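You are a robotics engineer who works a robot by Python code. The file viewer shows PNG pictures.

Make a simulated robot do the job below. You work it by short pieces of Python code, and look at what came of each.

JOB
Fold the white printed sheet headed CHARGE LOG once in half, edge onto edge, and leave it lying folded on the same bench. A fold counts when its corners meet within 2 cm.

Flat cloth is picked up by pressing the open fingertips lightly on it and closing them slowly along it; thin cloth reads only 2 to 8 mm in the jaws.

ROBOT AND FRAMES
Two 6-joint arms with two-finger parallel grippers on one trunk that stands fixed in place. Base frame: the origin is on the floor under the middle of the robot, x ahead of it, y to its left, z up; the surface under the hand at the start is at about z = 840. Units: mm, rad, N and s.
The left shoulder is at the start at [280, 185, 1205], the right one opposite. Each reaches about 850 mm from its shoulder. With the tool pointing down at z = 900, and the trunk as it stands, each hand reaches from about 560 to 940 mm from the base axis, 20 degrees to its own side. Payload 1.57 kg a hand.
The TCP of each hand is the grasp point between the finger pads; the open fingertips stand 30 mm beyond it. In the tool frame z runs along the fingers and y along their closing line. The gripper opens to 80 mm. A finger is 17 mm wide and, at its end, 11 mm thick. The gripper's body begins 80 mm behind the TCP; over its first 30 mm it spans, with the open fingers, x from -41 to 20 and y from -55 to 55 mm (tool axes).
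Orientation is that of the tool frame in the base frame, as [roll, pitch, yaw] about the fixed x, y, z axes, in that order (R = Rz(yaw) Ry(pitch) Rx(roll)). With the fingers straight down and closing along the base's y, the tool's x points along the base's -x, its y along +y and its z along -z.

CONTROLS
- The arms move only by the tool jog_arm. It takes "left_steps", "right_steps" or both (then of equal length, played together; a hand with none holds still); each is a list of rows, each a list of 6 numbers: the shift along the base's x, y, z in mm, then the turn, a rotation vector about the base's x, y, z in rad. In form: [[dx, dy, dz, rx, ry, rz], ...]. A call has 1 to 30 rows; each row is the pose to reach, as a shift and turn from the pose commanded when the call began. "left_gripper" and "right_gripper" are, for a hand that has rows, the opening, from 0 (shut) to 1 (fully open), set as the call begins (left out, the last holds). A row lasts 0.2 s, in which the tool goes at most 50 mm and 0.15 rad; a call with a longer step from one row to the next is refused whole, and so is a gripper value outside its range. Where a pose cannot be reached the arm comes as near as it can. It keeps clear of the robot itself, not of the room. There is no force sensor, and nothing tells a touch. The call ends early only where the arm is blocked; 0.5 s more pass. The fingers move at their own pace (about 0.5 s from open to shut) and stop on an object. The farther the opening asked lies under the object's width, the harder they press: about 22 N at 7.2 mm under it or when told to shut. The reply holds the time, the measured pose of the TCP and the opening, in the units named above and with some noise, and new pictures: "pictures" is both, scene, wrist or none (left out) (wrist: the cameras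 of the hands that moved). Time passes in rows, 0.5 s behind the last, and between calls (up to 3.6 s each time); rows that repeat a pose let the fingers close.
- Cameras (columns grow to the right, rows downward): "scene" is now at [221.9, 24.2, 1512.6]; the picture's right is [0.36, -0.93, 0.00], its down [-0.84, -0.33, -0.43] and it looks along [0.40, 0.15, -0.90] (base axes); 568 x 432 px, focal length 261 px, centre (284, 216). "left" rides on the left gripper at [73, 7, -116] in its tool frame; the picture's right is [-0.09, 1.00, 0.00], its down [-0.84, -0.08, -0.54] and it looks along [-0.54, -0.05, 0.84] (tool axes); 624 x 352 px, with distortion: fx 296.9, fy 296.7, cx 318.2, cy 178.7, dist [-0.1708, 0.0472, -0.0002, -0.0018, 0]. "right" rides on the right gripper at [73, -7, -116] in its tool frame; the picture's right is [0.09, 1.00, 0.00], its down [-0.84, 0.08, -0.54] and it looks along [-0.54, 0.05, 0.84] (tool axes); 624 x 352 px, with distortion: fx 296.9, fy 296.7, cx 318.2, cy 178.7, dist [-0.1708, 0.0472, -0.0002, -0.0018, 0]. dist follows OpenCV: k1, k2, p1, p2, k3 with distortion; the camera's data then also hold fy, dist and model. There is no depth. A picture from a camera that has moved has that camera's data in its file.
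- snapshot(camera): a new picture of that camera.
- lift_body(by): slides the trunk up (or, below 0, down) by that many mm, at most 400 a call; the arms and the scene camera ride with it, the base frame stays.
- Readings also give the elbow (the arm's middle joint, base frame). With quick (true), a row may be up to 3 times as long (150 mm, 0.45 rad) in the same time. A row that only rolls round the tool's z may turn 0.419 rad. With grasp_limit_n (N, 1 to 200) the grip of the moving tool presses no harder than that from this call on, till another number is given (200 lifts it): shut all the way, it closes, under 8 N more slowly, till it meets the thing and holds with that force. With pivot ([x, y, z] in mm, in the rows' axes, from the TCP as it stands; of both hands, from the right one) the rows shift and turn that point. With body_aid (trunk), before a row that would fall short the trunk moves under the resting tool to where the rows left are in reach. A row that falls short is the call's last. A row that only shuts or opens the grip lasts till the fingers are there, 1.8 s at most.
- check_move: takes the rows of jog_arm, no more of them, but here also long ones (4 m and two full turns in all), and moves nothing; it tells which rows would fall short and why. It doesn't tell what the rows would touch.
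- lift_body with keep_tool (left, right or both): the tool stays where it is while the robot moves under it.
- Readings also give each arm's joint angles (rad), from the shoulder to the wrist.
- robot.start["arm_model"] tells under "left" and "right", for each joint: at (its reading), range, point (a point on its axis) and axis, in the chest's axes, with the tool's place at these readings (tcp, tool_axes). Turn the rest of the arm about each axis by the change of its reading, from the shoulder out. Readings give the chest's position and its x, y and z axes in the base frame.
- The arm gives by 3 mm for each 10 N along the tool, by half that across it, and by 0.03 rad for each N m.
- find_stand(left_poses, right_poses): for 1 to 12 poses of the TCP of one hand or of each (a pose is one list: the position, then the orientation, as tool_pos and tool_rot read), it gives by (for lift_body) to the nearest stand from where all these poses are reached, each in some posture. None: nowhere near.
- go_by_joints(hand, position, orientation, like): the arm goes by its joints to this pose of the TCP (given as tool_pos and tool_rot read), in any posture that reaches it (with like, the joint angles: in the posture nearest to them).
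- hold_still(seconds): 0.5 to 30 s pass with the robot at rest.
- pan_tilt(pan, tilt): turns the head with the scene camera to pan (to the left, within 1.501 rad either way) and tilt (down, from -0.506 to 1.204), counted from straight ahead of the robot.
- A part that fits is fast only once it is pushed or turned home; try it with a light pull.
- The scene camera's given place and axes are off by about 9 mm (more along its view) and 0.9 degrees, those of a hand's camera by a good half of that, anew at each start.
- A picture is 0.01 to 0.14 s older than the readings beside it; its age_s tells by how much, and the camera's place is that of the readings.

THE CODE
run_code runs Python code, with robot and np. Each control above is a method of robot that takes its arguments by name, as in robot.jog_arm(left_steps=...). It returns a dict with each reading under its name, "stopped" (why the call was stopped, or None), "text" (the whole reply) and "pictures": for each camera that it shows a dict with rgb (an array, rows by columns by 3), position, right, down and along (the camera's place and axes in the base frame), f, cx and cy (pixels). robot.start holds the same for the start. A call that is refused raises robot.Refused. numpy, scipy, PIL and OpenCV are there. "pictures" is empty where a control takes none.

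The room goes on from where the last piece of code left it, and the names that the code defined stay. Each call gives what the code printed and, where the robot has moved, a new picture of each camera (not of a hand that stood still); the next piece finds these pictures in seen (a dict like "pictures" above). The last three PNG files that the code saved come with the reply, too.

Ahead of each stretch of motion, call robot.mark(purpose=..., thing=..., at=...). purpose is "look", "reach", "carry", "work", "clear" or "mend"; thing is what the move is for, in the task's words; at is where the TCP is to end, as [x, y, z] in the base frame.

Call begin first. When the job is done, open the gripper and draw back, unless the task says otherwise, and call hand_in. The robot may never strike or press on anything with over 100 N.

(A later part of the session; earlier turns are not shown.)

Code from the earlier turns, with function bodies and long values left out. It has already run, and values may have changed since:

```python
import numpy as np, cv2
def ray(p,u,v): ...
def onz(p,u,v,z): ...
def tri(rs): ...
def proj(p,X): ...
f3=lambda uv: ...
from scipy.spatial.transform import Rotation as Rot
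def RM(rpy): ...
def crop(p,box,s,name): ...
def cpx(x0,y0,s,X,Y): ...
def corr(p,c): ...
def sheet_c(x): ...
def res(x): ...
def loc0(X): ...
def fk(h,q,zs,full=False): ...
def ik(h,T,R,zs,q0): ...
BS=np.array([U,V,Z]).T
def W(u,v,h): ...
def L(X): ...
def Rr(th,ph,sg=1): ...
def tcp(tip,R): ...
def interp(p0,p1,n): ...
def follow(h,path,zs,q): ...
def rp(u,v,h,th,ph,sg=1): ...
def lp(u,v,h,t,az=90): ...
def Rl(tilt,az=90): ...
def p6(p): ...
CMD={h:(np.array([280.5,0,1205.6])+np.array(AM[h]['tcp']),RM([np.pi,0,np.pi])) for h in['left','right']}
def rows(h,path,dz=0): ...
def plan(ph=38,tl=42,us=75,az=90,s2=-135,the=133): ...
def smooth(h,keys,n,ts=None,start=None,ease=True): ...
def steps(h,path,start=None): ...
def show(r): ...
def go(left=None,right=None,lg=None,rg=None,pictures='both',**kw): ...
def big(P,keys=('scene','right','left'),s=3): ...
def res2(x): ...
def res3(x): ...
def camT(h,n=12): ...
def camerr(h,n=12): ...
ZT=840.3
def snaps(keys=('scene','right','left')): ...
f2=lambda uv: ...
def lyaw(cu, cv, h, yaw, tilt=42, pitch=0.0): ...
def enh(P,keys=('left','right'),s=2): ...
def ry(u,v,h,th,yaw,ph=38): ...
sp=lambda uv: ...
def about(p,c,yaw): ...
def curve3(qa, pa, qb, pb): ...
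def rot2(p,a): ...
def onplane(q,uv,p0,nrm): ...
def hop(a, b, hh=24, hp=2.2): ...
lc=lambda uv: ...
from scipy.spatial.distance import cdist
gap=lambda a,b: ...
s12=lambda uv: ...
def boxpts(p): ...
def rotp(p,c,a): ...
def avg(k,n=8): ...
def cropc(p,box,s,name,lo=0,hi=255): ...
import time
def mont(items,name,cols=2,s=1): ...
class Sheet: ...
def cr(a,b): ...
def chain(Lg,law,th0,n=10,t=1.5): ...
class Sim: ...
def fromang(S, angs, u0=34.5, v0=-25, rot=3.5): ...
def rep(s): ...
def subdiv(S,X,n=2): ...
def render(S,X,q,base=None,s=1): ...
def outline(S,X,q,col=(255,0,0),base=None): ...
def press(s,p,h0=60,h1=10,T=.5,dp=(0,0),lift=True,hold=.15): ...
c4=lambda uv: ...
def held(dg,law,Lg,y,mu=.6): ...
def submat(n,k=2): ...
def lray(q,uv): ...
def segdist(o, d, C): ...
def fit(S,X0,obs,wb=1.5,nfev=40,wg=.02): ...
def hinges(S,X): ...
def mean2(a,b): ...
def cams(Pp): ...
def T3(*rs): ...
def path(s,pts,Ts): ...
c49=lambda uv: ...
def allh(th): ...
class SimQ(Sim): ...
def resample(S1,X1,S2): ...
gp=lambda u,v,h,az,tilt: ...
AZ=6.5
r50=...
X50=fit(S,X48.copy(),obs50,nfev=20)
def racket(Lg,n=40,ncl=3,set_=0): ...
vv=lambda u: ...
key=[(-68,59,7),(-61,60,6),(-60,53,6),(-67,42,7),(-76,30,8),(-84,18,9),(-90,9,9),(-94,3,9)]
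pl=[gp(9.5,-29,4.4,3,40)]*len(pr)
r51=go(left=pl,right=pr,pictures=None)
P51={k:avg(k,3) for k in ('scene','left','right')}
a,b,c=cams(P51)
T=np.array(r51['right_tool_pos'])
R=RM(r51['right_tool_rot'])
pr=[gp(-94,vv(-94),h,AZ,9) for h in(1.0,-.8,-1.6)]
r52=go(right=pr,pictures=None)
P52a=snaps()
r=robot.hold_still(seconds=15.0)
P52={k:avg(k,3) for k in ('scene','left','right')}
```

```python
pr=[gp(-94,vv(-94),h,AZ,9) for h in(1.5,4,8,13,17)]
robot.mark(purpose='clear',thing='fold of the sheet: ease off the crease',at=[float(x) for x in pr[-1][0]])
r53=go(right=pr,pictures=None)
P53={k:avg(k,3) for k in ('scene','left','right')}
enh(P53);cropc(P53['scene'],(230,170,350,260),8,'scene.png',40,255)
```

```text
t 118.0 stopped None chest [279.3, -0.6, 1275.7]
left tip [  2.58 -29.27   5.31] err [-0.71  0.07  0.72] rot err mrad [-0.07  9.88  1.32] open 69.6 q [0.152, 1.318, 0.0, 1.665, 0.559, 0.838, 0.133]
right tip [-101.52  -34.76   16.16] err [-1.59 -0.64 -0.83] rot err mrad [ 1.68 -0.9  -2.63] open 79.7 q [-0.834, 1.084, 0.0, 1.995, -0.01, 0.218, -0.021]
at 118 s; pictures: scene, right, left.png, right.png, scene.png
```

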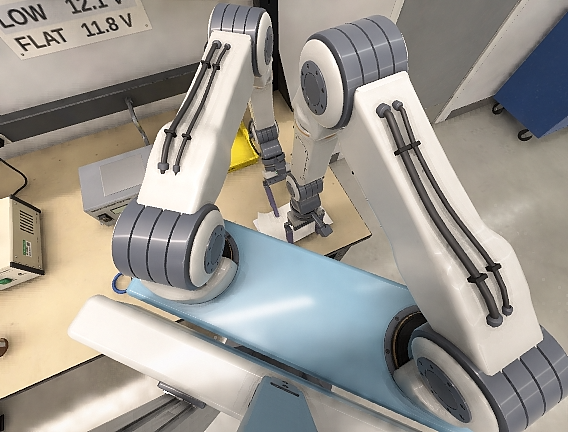

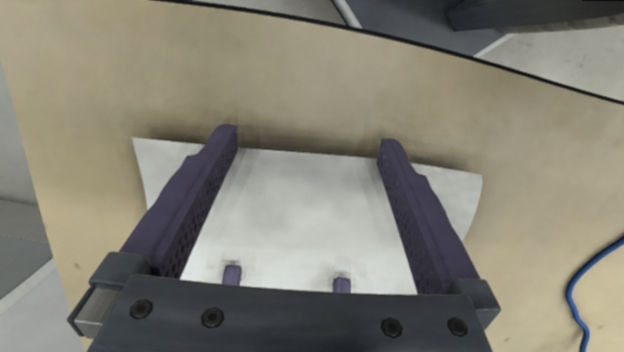

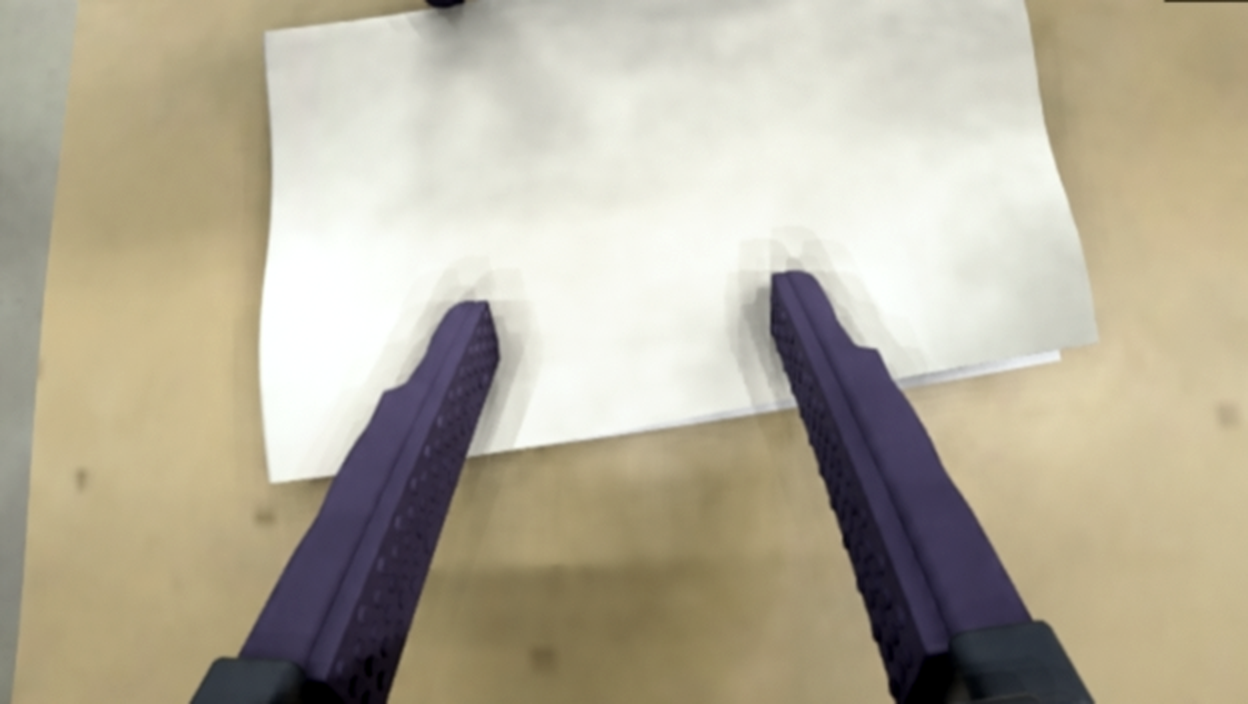

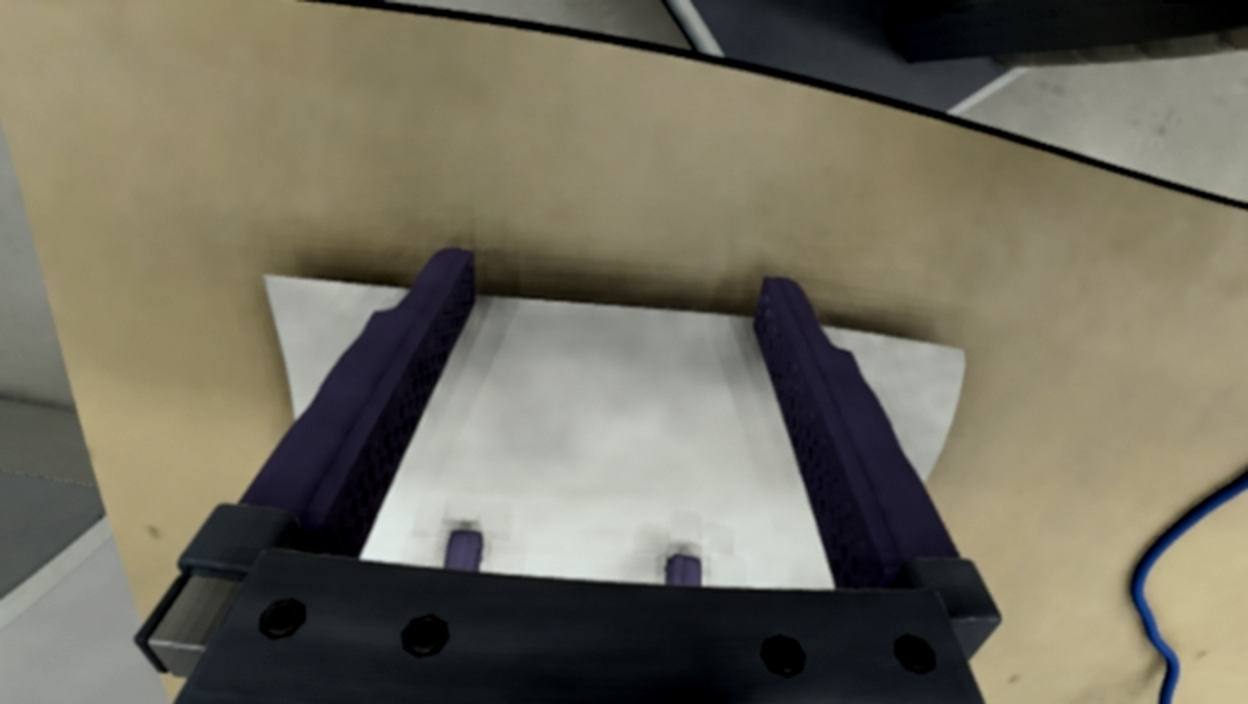

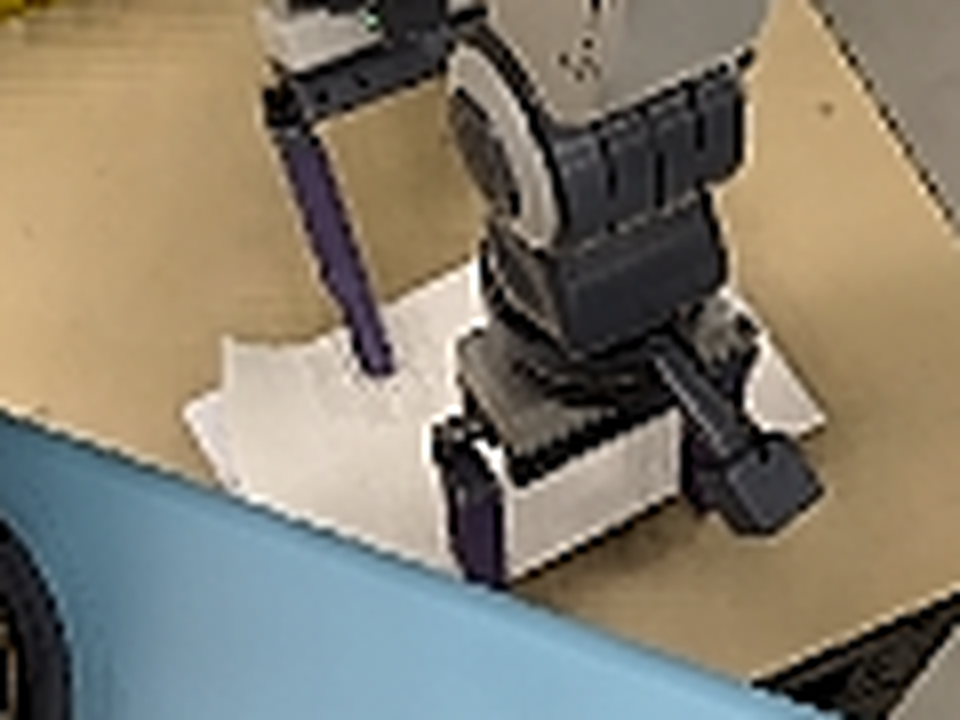

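```python
a,b,c=cams(P53)
print('fold R end',T3((a,f2((264,31))),(b,f2((264,274))),(c,sp((826,418)))))
print('D',T3((a,f2((1098,340))),(c,sp((224,337)))),'A',T3((a,f2((1060,360))),(c,sp((182,412)))))
print('fold L end',[np.round(L(onz(b,*f2((965,352)),ZT+h))) for h in(1,10,20)])
for p,e in curve3(a,[f2(x) for x in[(330,24),(400,14),(480,2)]],b,[f2(x) for x in[(264,274),(400,287),(480,295),(600,303),(750,315)]]): print(np.round(p),e)
cropc(P53['left'],(420,60,570,210),6,'m1.png',100,255)
cropc(P53['scene'],(245,200,285,240),22,'m2.png',100,255)
```

```text
fold R end (array([ -85.8, -137.6,   18.9]), [0.5, 0.7, 0.4])
D (array([19.6, 65.8, 43.6]), [0.4, 0.4]) A (array([18.3, 88.3, -3.3]), [0.9, 0.9])
fold L end [array([-97.,  87.,   1.]), array([-100.,   80.,   10.]), array([-103.,   73.,   20.])]
[ -86. -117.   16.] 0.1
[-87. -95.  15.] 0.1
[-89. -71.  13.] 0.2
at 118 s; pictures: m1.png, m2.png
```

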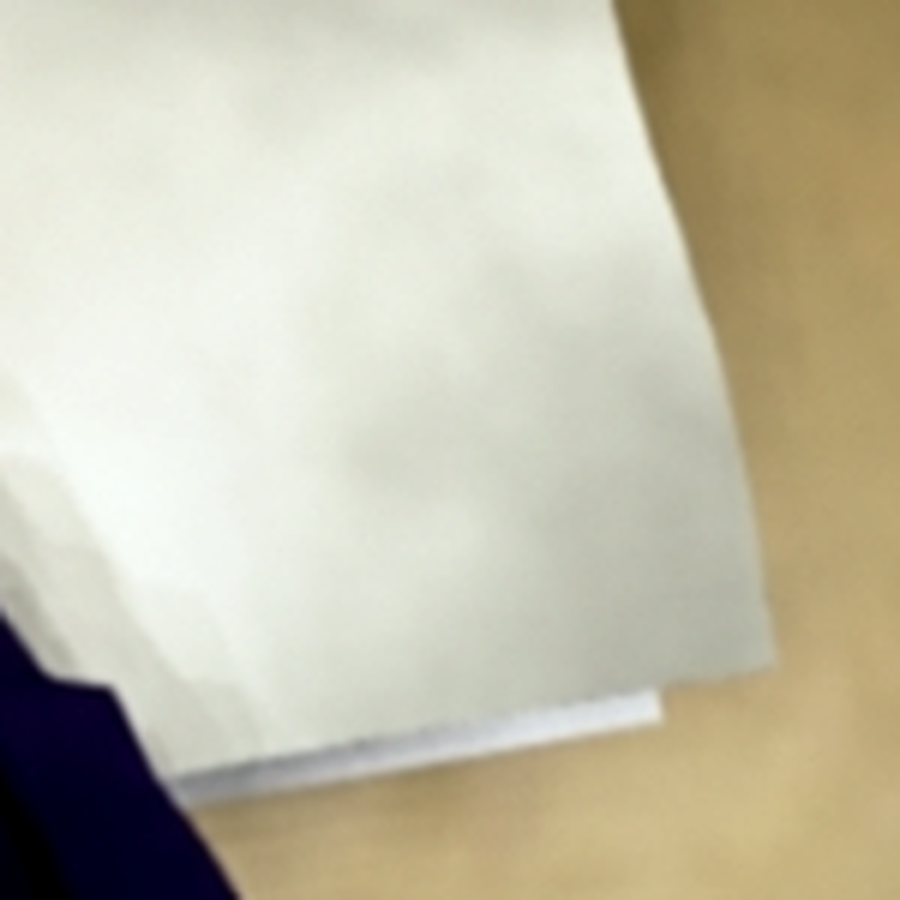

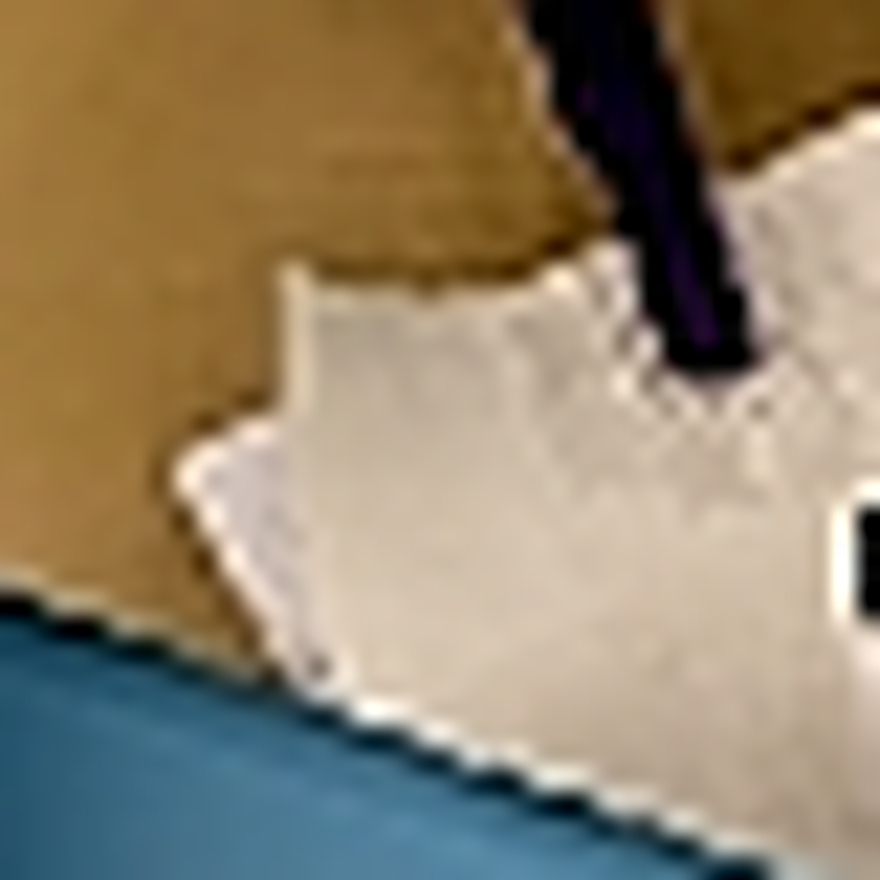

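```python
def clampsim(dg,Lg,law='t',hf=15,set_=0,nx=11,ny=9,t=.3):
    S=Sheet(nx,ny,dg);X=resample(Sheet(diag='b'),X50,S) if nx!=11 else X50.copy();X[:,2]=np.maximum(X[:,2],0)
    s=Sim(S,X,Lg,law,mu=.6,mup=.5,damp=14,t=t)
    if set_: s.th0[(S.I[S.H[:,0]]==(nx-1)//2)&(S.I[S.H[:,1]]==(nx-1)//2)]=np.radians(set_)
    cl=np.array([[7.4,11.5,7.5],[11.6,-69.5,7.5]]);fg=lambda u,h:np.array([[u-5,vv(u)+45,h+7],[u+5,vv(u)-45,h+7]])
    ix=lambda i,j:i*ny+j;jl,jr=round(.35*(ny-1)),round(.72*(ny-1));pi=np.array([ix(1,jl),ix(1,jr),ix(nx-2,jl),ix(nx-2,jr)])
    fl=fromang(S,np.zeros(nx-2),31,-18.5,7);px=fl[[ix(1,jl),ix(1,jr)]*2]+np.array([0,0,t,t])[:,None]*[0,0,1];PN=lambda x:(pi,px)
    s.run(.35,lambda x:cl,PN);o=[rep(s)];s.Xr=s.X.copy()
    Xr=s.X.reshape(nx,ny,3);k=np.argmax(Xr[:,ny//2,2]);u0,h0=Xr[k,ny//2,0]-8,Xr[k,ny//2,2]+2
    s.run(.45,lambda x:np.r_[cl,fg(u0+(-92-u0)*x,h0+(1-h0)*x)],PN);s.run(.15,lambda x:np.r_[cl,fg(-92,1)],PN);o.append(rep(s));s.Xc=s.X.copy()
    s.run(.15,lambda x:np.r_[cl,fg(-92,1+(hf-1)*x)],PN);s.run(.25,lambda x:np.r_[cl,fg(-92,hf)],PN);o.append(rep(s));return s,o
t0=time.time();CS={}
for key in(('b',50),('b',75),('b',110),('alt',110),('a',110)):
    s,o=clampsim(*key);CS[key]=s;print(key,round(time.time()-t0));print('   '+'\n   '.join(o))
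```

```text
('b', 50) 5
   C-B [-0. -0.  0.] D-A [ 1. -0.  0.] crestR 39 crestL 38 hA 0 vmax 78
   C-B [-0.  0.  0.] D-A [-2.  0.  0.] crestR 12 crestL 10 hA 0 vmax 41
   C-B [0. 0. 0.] D-A [-1.  0.  0.] crestR 21 crestL 21 hA 0 vmax 10
('b', 75) 12
   C-B [1. 0. 0.] D-A [ 3. -0.  1.] crestR 49 crestL 46 hA 0 vmax 40
   C-B [0. 1. 7.] D-A [-2.  0.  9.] crestR 19 crestL 18 hA 0 vmax 158
   C-B [0. 0. 2.] D-A [-2.  0.  6.] crestR 26 crestL 26 hA 0 vmax 24
('b', 110) 25
   C-B [1. 0. 1.] D-A [ 4. -0.  1.] crestR 51 crestL 50 hA 0 vmax 62
   C-B [ 0.  1. 10.] D-A [-2. -1. 14.] crestR 20 crestL 20 hA 0 vmax 89
   C-B [1. 1. 5.] D-A [-2.  0.  9.] crestR 26 crestL 27 hA 0 vmax 20
('alt', 110) 39
   C-B [2. 1. 0.] D-A [ 4. -1.  0.] crestR 52 crestL 54 hA 0 vmax 34
   C-B [-1.  1. 14.] D-A [-1. -2. 20.] crestR 22 crestL 25 hA 0 vmax 54
   C-B [0. 1. 7.] D-A [ 0. -1. 12.] crestR 29 crestL 30 hA 0 vmax 10
('a', 110) 52
   C-B [2. 1. 0.] D-A [ 3. -1.  1.] crestR 48 crestL 52 hA 0 vmax 50
   C-B [-2. -0. 10.] D-A [ 0. -2. 15.] crestR 17 crestL 22 hA 0 vmax 76
   C-B [-1. -0.  5.] D-A [ 1. -0.  5.] crestR 25 crestL 27 hA 0 vmax 12
at 118 s; pictures: none, as the robot has not moved
```

```python
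pr=smooth('right',[gp(u,vv(u),h,AZ,9) for u,h in((-91,28),(-87,42),(-88,60))],6)
print(min(gap(CMD['left'],p) for p in pr))
robot.mark(purpose='clear',thing='fold of the sheet: ease off the crease',at=[float(x) for x in pr[-1][0]])
r54=go(right=pr,pictures=None)
P54={k:avg(k,3) for k in ('scene','left','right')}
enh(P54);cropc(P54['scene'],(230,170,350,260),8,'scene.png',40,255)
```

```text
41.733966328574326
t 119.8 stopped None chest [279.3, -0.6, 1275.7]
left tip [  2.57 -29.24   5.31] err [-0.71  0.07  0.72] rot err mrad [-0.06  9.88 -0.68] open 69.6 q [0.152, 1.318, 0.0, 1.665, 0.559, 0.84, 0.133]
right tip [-96.39 -33.82  58.26] err [-2.45 -0.38 -1.73] rot err mrad [ 1.68 -0.9  -2.63] open 79.6 q [-0.836, 0.958, 0.0, 2.04, -0.009, 0.3, -0.023]
at 120 s; pictures: scene, right, left.png, right.png, scene.png
```

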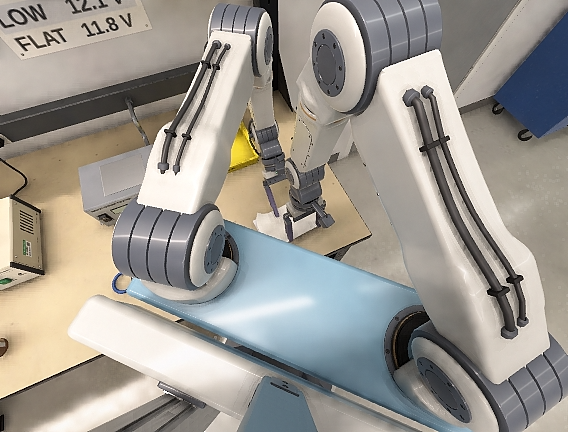

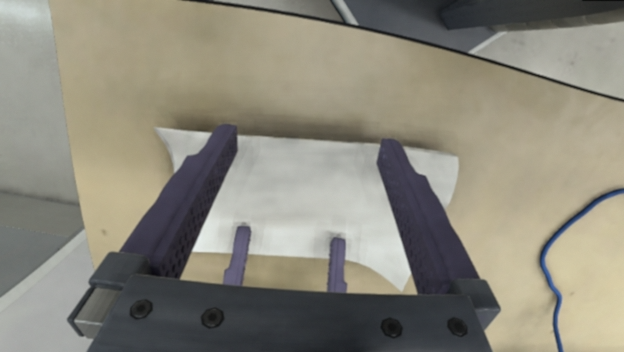

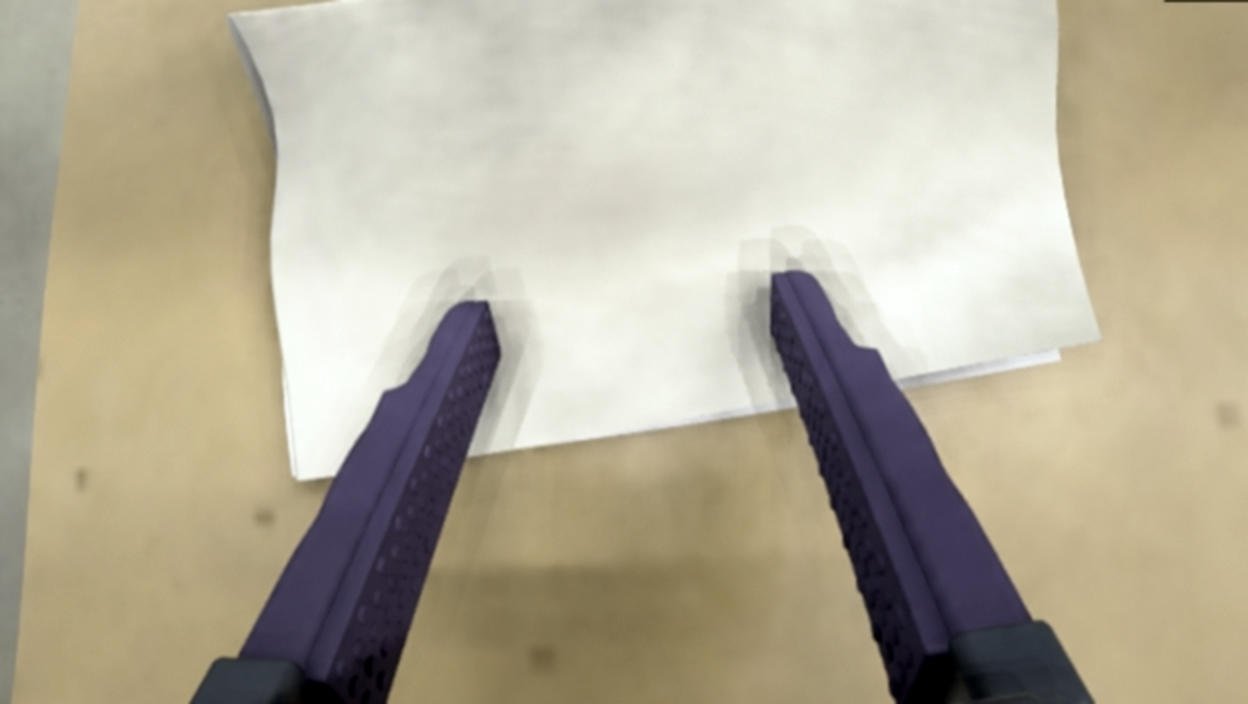

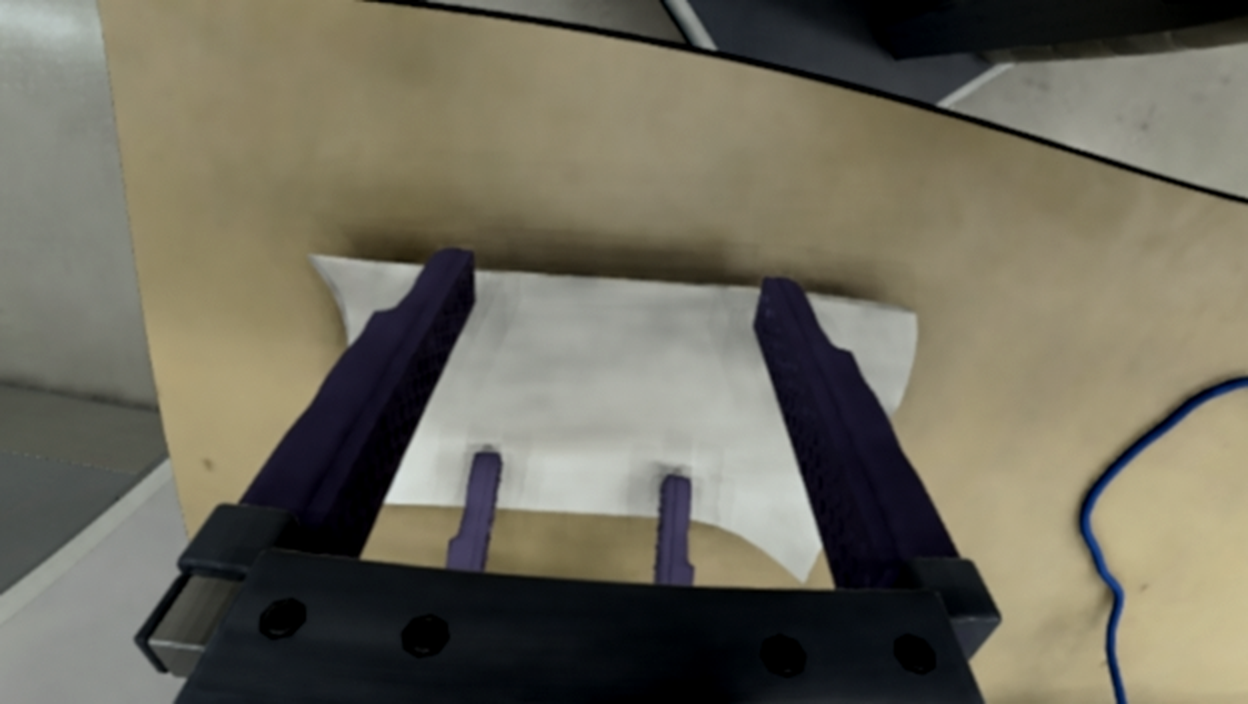

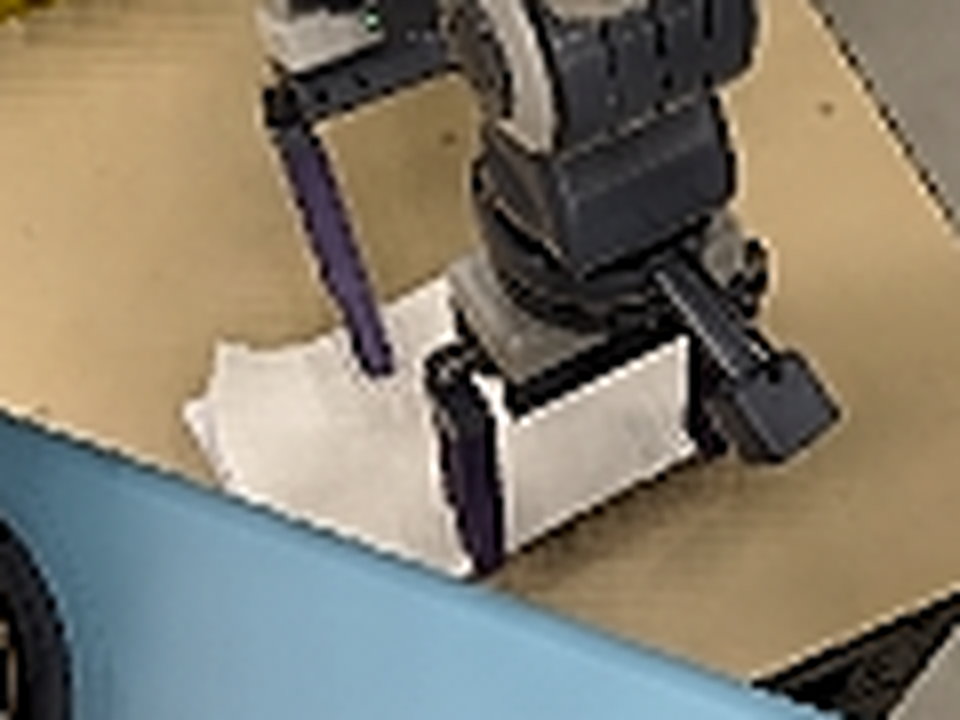

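```python
r=robot.hold_still(seconds=1.5)
P55={k:avg(k,5) for k in ('scene','left','right')}
enh(P55);cropc(P55['scene'],(230,170,350,260),8,'scene.png',40,255)
a,b,c=cams(P54)
print('fold R end',T3((a,f2((228,14))),(b,f2((309,254)))))
print('D',T3((a,f2((1101,338))),(b,f2((805,582))),(c,sp((218,342)))))
print('fold L end',[np.round(L(onz(b,*f2((917,313)),ZT+h))) for h in(1,10,20,30)])
for p,e in curve3(a,[f2(x) for x in[(280,7),(335,1)]],b,[f2(x) for x in[(309,254),(420,264),(480,269),(600,277),(750,287)]]): print(np.round(p),e)
print('far top')
for p,e in curve3(b,[f2(x) for x in[(600,515),(700,522),(730,532),(760,550),(785,568)]],a,[f2(x) for x in[(600,434),(790,400),(900,378),(1000,358),(1101,338)]]): print(np.round(p),e)
print('fold by scene');print(curve3(c,[sp(x) for x in[(520,548),(600,503),(690,455)]],b,[f2(x) for x in[(309,254),(420,264),(480,269),(600,277),(750,287),(917,313)]]))
```

```text
fold R end (array([ -79.2, -136.3,   34.7]), [0.5, 0.5])
D (array([19.6, 67.5, 41.9]), [0.5, 1.2, 0.9])
fold L end [array([-91.,  90.,   1.]), array([-93.,  84.,  10.]), array([-96.,  78.,  20.]), array([-98.,  72.,  30.])]
[ -80. -121.   33.] 0.1
[ -81. -106.   31.] 0.1
far top
[ 31. -20.   3.] 0.2
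[25. 26.  6.] 0.1
[23. 39. 12.] 0.2
[21. 50. 24.] 0.1
[20. 59. 34.] 0.1
fold by scene
[(array([-640.1 ,  312.56, 1739.56]), 0.0), (array([-3015.44,  2062.54,  8998.67]), 0.3), (array([  324.83,  -434.42, -1198.11]), 0.0)]
at 121 s; pictures: scene, left.png, right.png, scene.png
```

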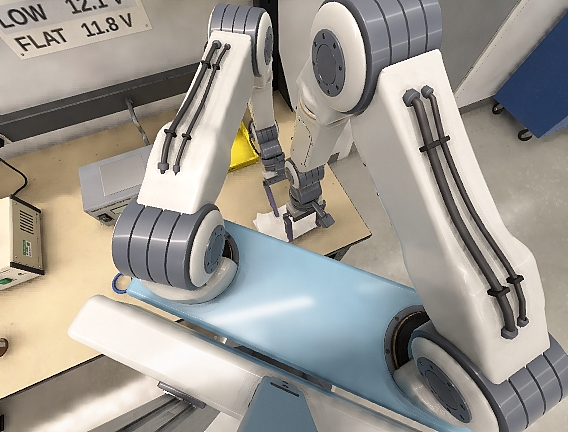

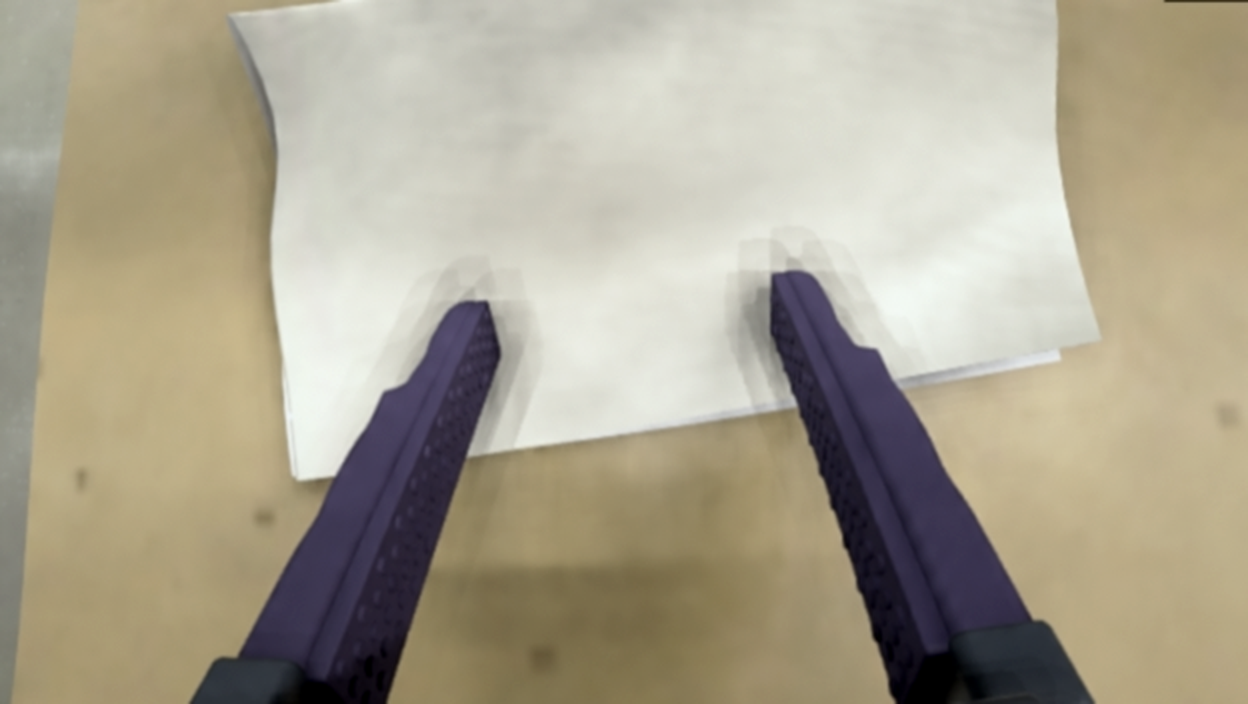

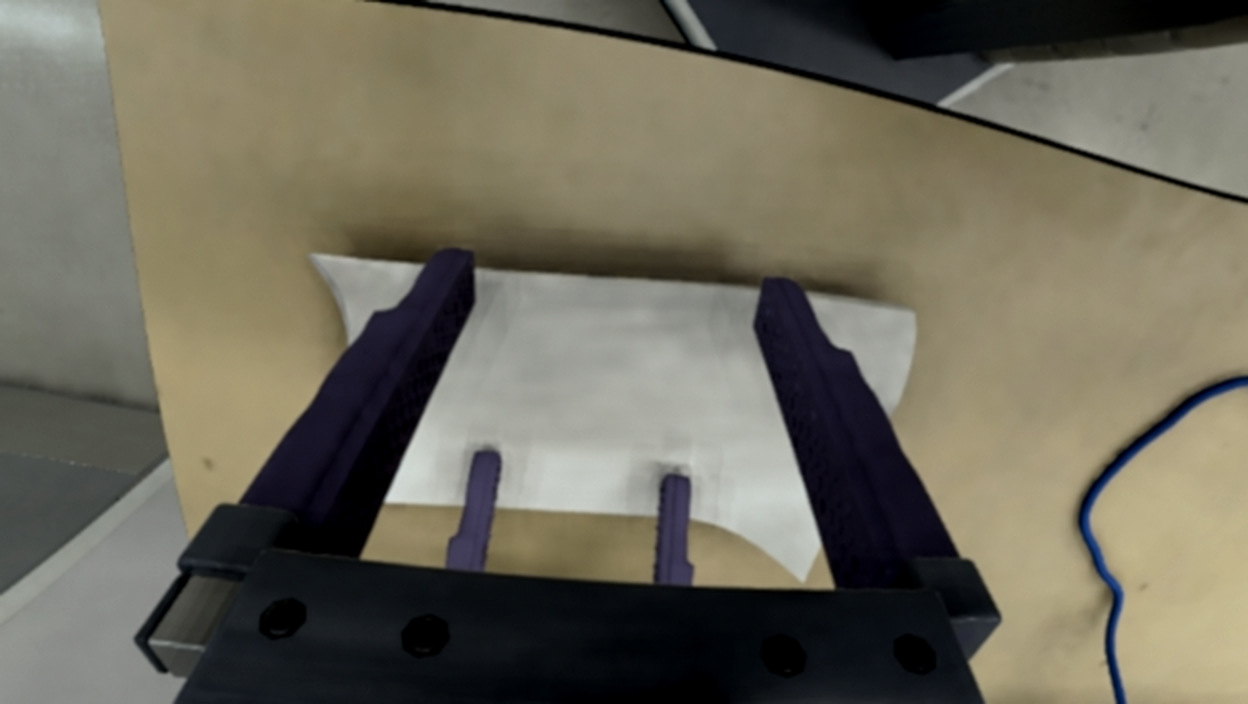

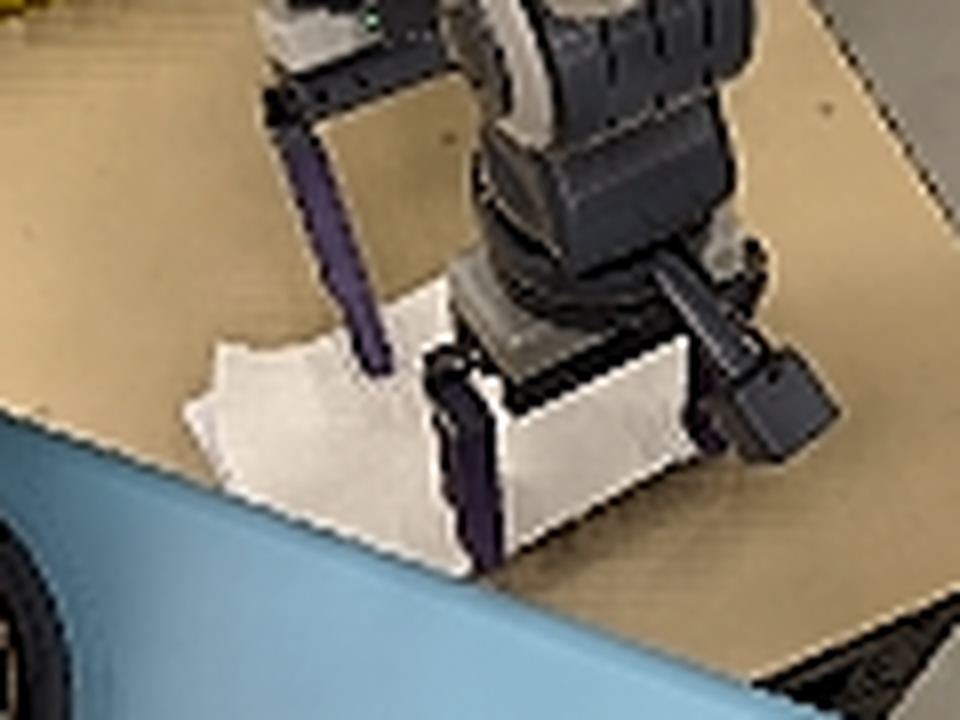

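```python
def dab(u,v,h,lean,tilt=4,az=AZ):
    # shut fingers; (u,v,h) is the middle of the lowest edge of the end face; lean>0 tips the wrist toward -v
    R0=gp(0,0,0,az,tilt)[1];e=BS@np.array([np.cos(np.radians(az)),np.sin(np.radians(az)),0])
    R=Rot.from_rotvec(e*np.radians(lean)).as_matrix()@R0
    y=R[:,1]*(-np.sign(R[2,1]) if abs(lean)>.5 else 0)*11*min(1,abs(lean)/8)
    return (W(u,v,h)-y-30*R[:,2],R)
def armgap(ql,qr):
    A=fk('left',np.array(ql),1274.5,True)[2];B=fk('right',np.array(qr),1274.5,True)[2]
    d=lambda P_:np.concatenate([np.linspace(a,b,15) for a,b in zip(P_[1:],P_[2:])])
    return cdist(d(A),d(B)).min()
ql=r54['left_joint angles'];print('now',round(armgap(ql,r54['right_joint angles'])),'pressed',round(armgap(ql,r52['right_joint angles'])),'crest',round(armgap(ql,r50['right_joint angles'])))
for lean in(15,20,25):
    for u,v,h in((-96,58,45),(-113,56,0)):
        p=dab(u,v,h,lean);q,e=ik('right',*p,1274.5,r54['right_joint angles']);print(lean,np.round(L(p[0]-225*p[1][:,2])),np.round(q,2),round(e,1),round(armgap(ql,q)),round(gap(CMD['left'],p)))
```

```text
now 148 pressed 144 crest 139
15 [-72.   5. 294.] [-0.94  1.    0.    2.06  1.12  0.3  -1.05] 0.0 124 49
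15 [-89.   3. 249.] [-0.94  1.13  0.    2.04  1.52  0.27 -1.46] 0.0 123 64
20 [-70. -16. 288.] [-0.88  1.02  0.    2.05  1.21  0.37 -1.2 ] 0.0 139 49
20 [-87. -18. 243.] [-0.88  1.15  0.    2.04  1.51  0.35 -1.52] 0.0 139 64
25 [-67. -37. 280.] [-0.82  1.04  0.    2.04  1.24  0.46 -1.29] 0.0 153 47
25 [-84. -39. 235.] [-0.82  1.18  0.    2.02  1.47  0.43 -1.55] 0.0 156 64
at 121 s; pictures: none, as the robot has not moved
```

```python
pr=smooth('right',[dab(-94,15,55,11,9),dab(-96,52,45,19,9),dab(-98,57,27,20,9),dab(-104,56.5,14,20,9),dab(-109.5,56,4.5,20,9)],13)+[dab(-110.5,56,h,20,9) for h in(1.2,-1.0,-1.8)]
F=follow('right',pr,1274.5,r54['right_joint angles']);Q=np.array([q for q,e in F])
print(steps('right',pr),min(gap(CMD['left'],p) for p in pr),min(armgap(ql,q) for q in Q),np.abs(np.diff(Q,axis=0)).max(0))
robot.mark(purpose='work',thing='fold of the sheet: press the crease at its left end',at=[float(x) for x in pr[-1][0]])
r56=go(right=pr,rg=0.0,pictures=None)
P56={k:avg(k,3) for k in ('scene','left','right')}
enh(P56);cropc(P56['scene'],(230,170,350,260),8,'scene.png',40,255)
```

```text
(np.float64(15.050648846050583), 0.04816366616236737) 35.08815659977066 131.1179599104152 [0.01 0.04 0.   0.02 0.11 0.03 0.1 ]
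t 124.8 stopped None chest [279.0, -0.7, 1276.0]
left tip [  2.55 -29.22   5.27] err [-0.78  0.14  0.72] rot err mrad [-0.87  7.83  1.08] open 69.6 q [0.152, 1.318, 0.0, 1.663, 0.559, 0.838, 0.131]
right tip [-111.2    68.19    6.36] err [0.42 1.88 4.39] rot err mrad [ 1.91 -2.25  1.27] open 0.0 q [-0.88, 1.164, 0.0, 1.946, 1.086, 0.396, -1.096]
at 125 s; pictures: scene, right, left.png, right.png, scene.png
```

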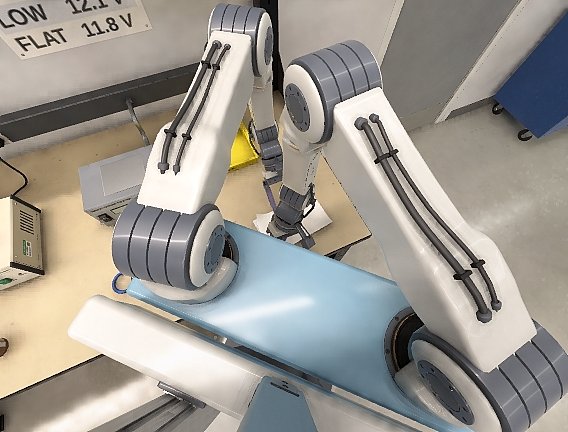

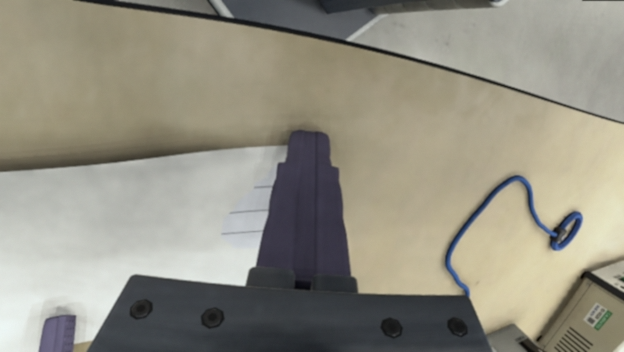

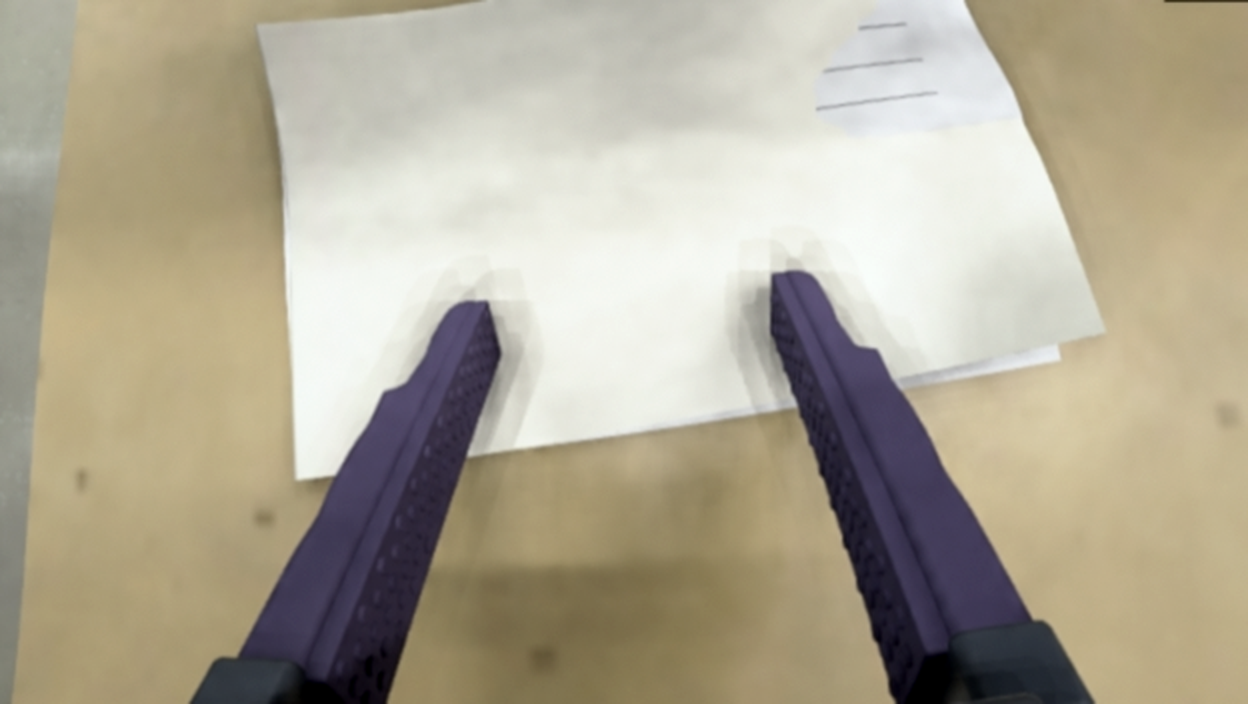

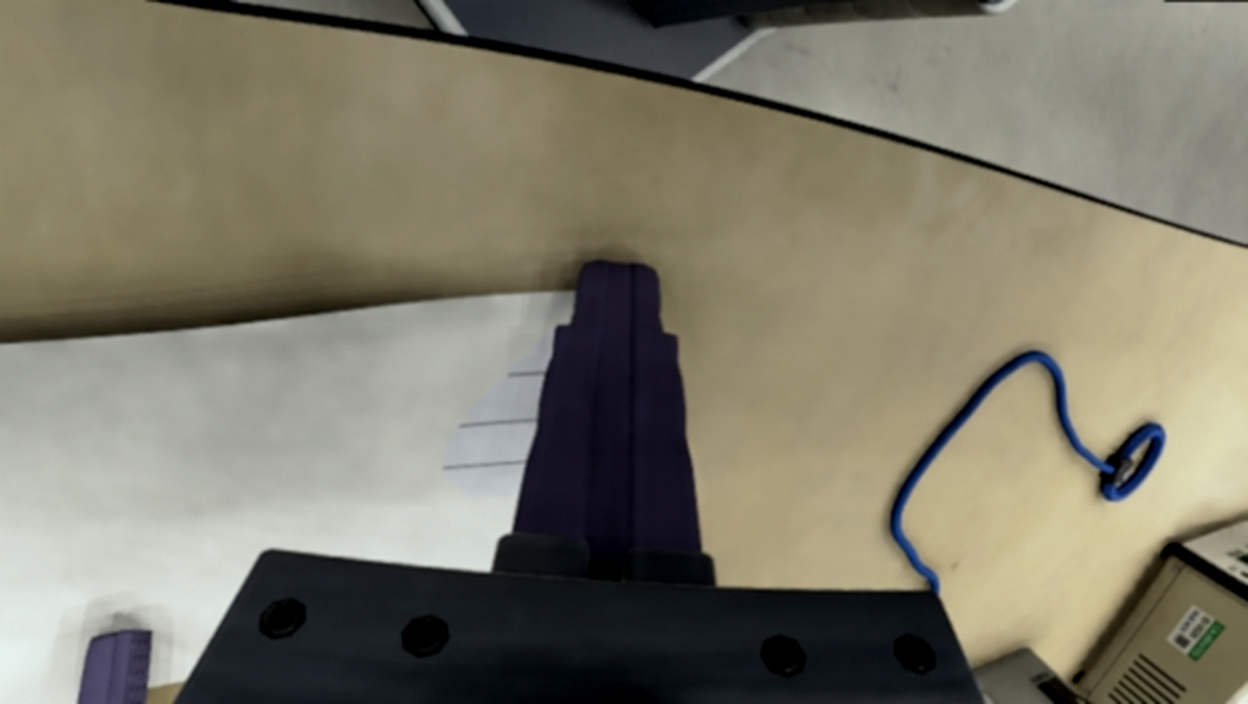

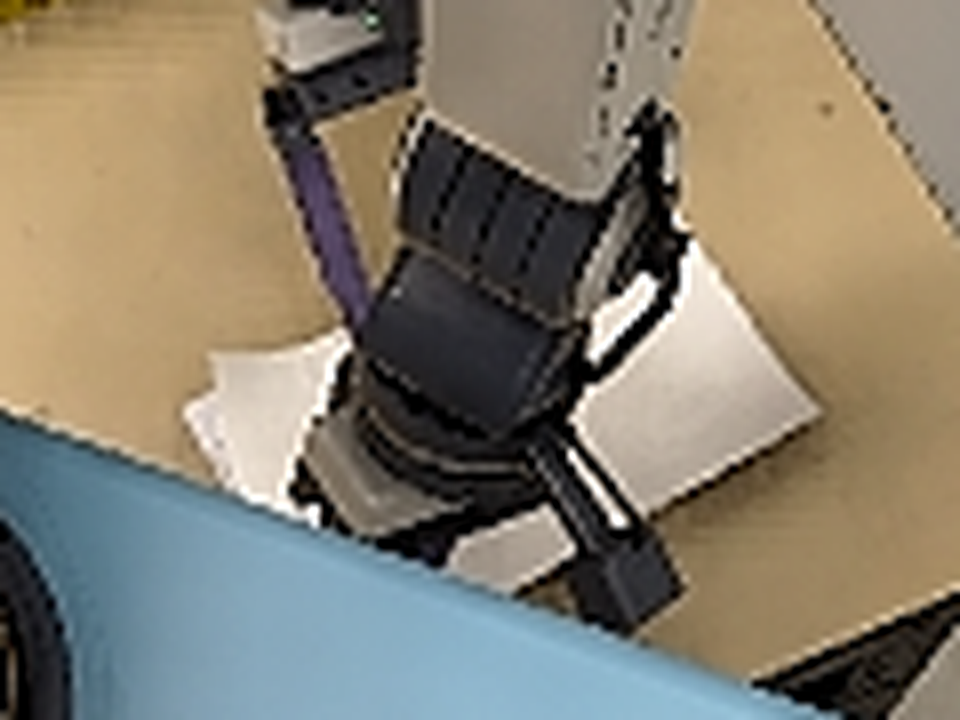

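```python
pl=smooth('left',[gp(9.5,-28,9.5,3.5,40),gp(10.5,-8,11,5,40),gp(12,18,10.5,6.5,40),gp(12.6,30,7.5,7,40),gp(12.6,32,4.4,7,40)],11)
Q=[q for q,e in follow('left',pl,1274.5,r56['left_joint angles'])]
print(steps('left',pl),min(gap(p,CMD['right']) for p in pl),min(armgap(q,r56['right_joint angles']) for q in Q))
robot.mark(purpose='work',thing='sheet: smooth the curled corner flat',at=[float(x) for x in pl[-1][0]])
r57=go(left=pl,pictures=None)
P57={k:avg(k,3) for k in ('scene','left','right')}
enh(P57);cropc(P57['scene'],(230,170,350,260),8,'scene.png',40,255)
```

```text
(np.float64(8.170808423771593), 0.008439392075709677) 50.05941036159629 134.63407738976156
t 127.3 stopped None chest [279.1, -0.7, 1275.9]
left tip [ 5.53 31.08  6.74] err [-1.09 -0.15  2.32] rot err mrad [-0.56  0.81  1.27] open 69.6 q [0.314, 1.29, 0.0, 1.817, 0.543, 0.73, 0.026]
right tip [-111.09   68.25    6.2 ] err [0.5  1.81 4.19] rot err mrad [ 5.98 -2.58 -1.31] open 0.0 q [-0.878, 1.164, 0.0, 1.944, 1.086, 0.4, -1.098]
at 128 s; pictures: scene, left, left.png, right.png, scene.png
```

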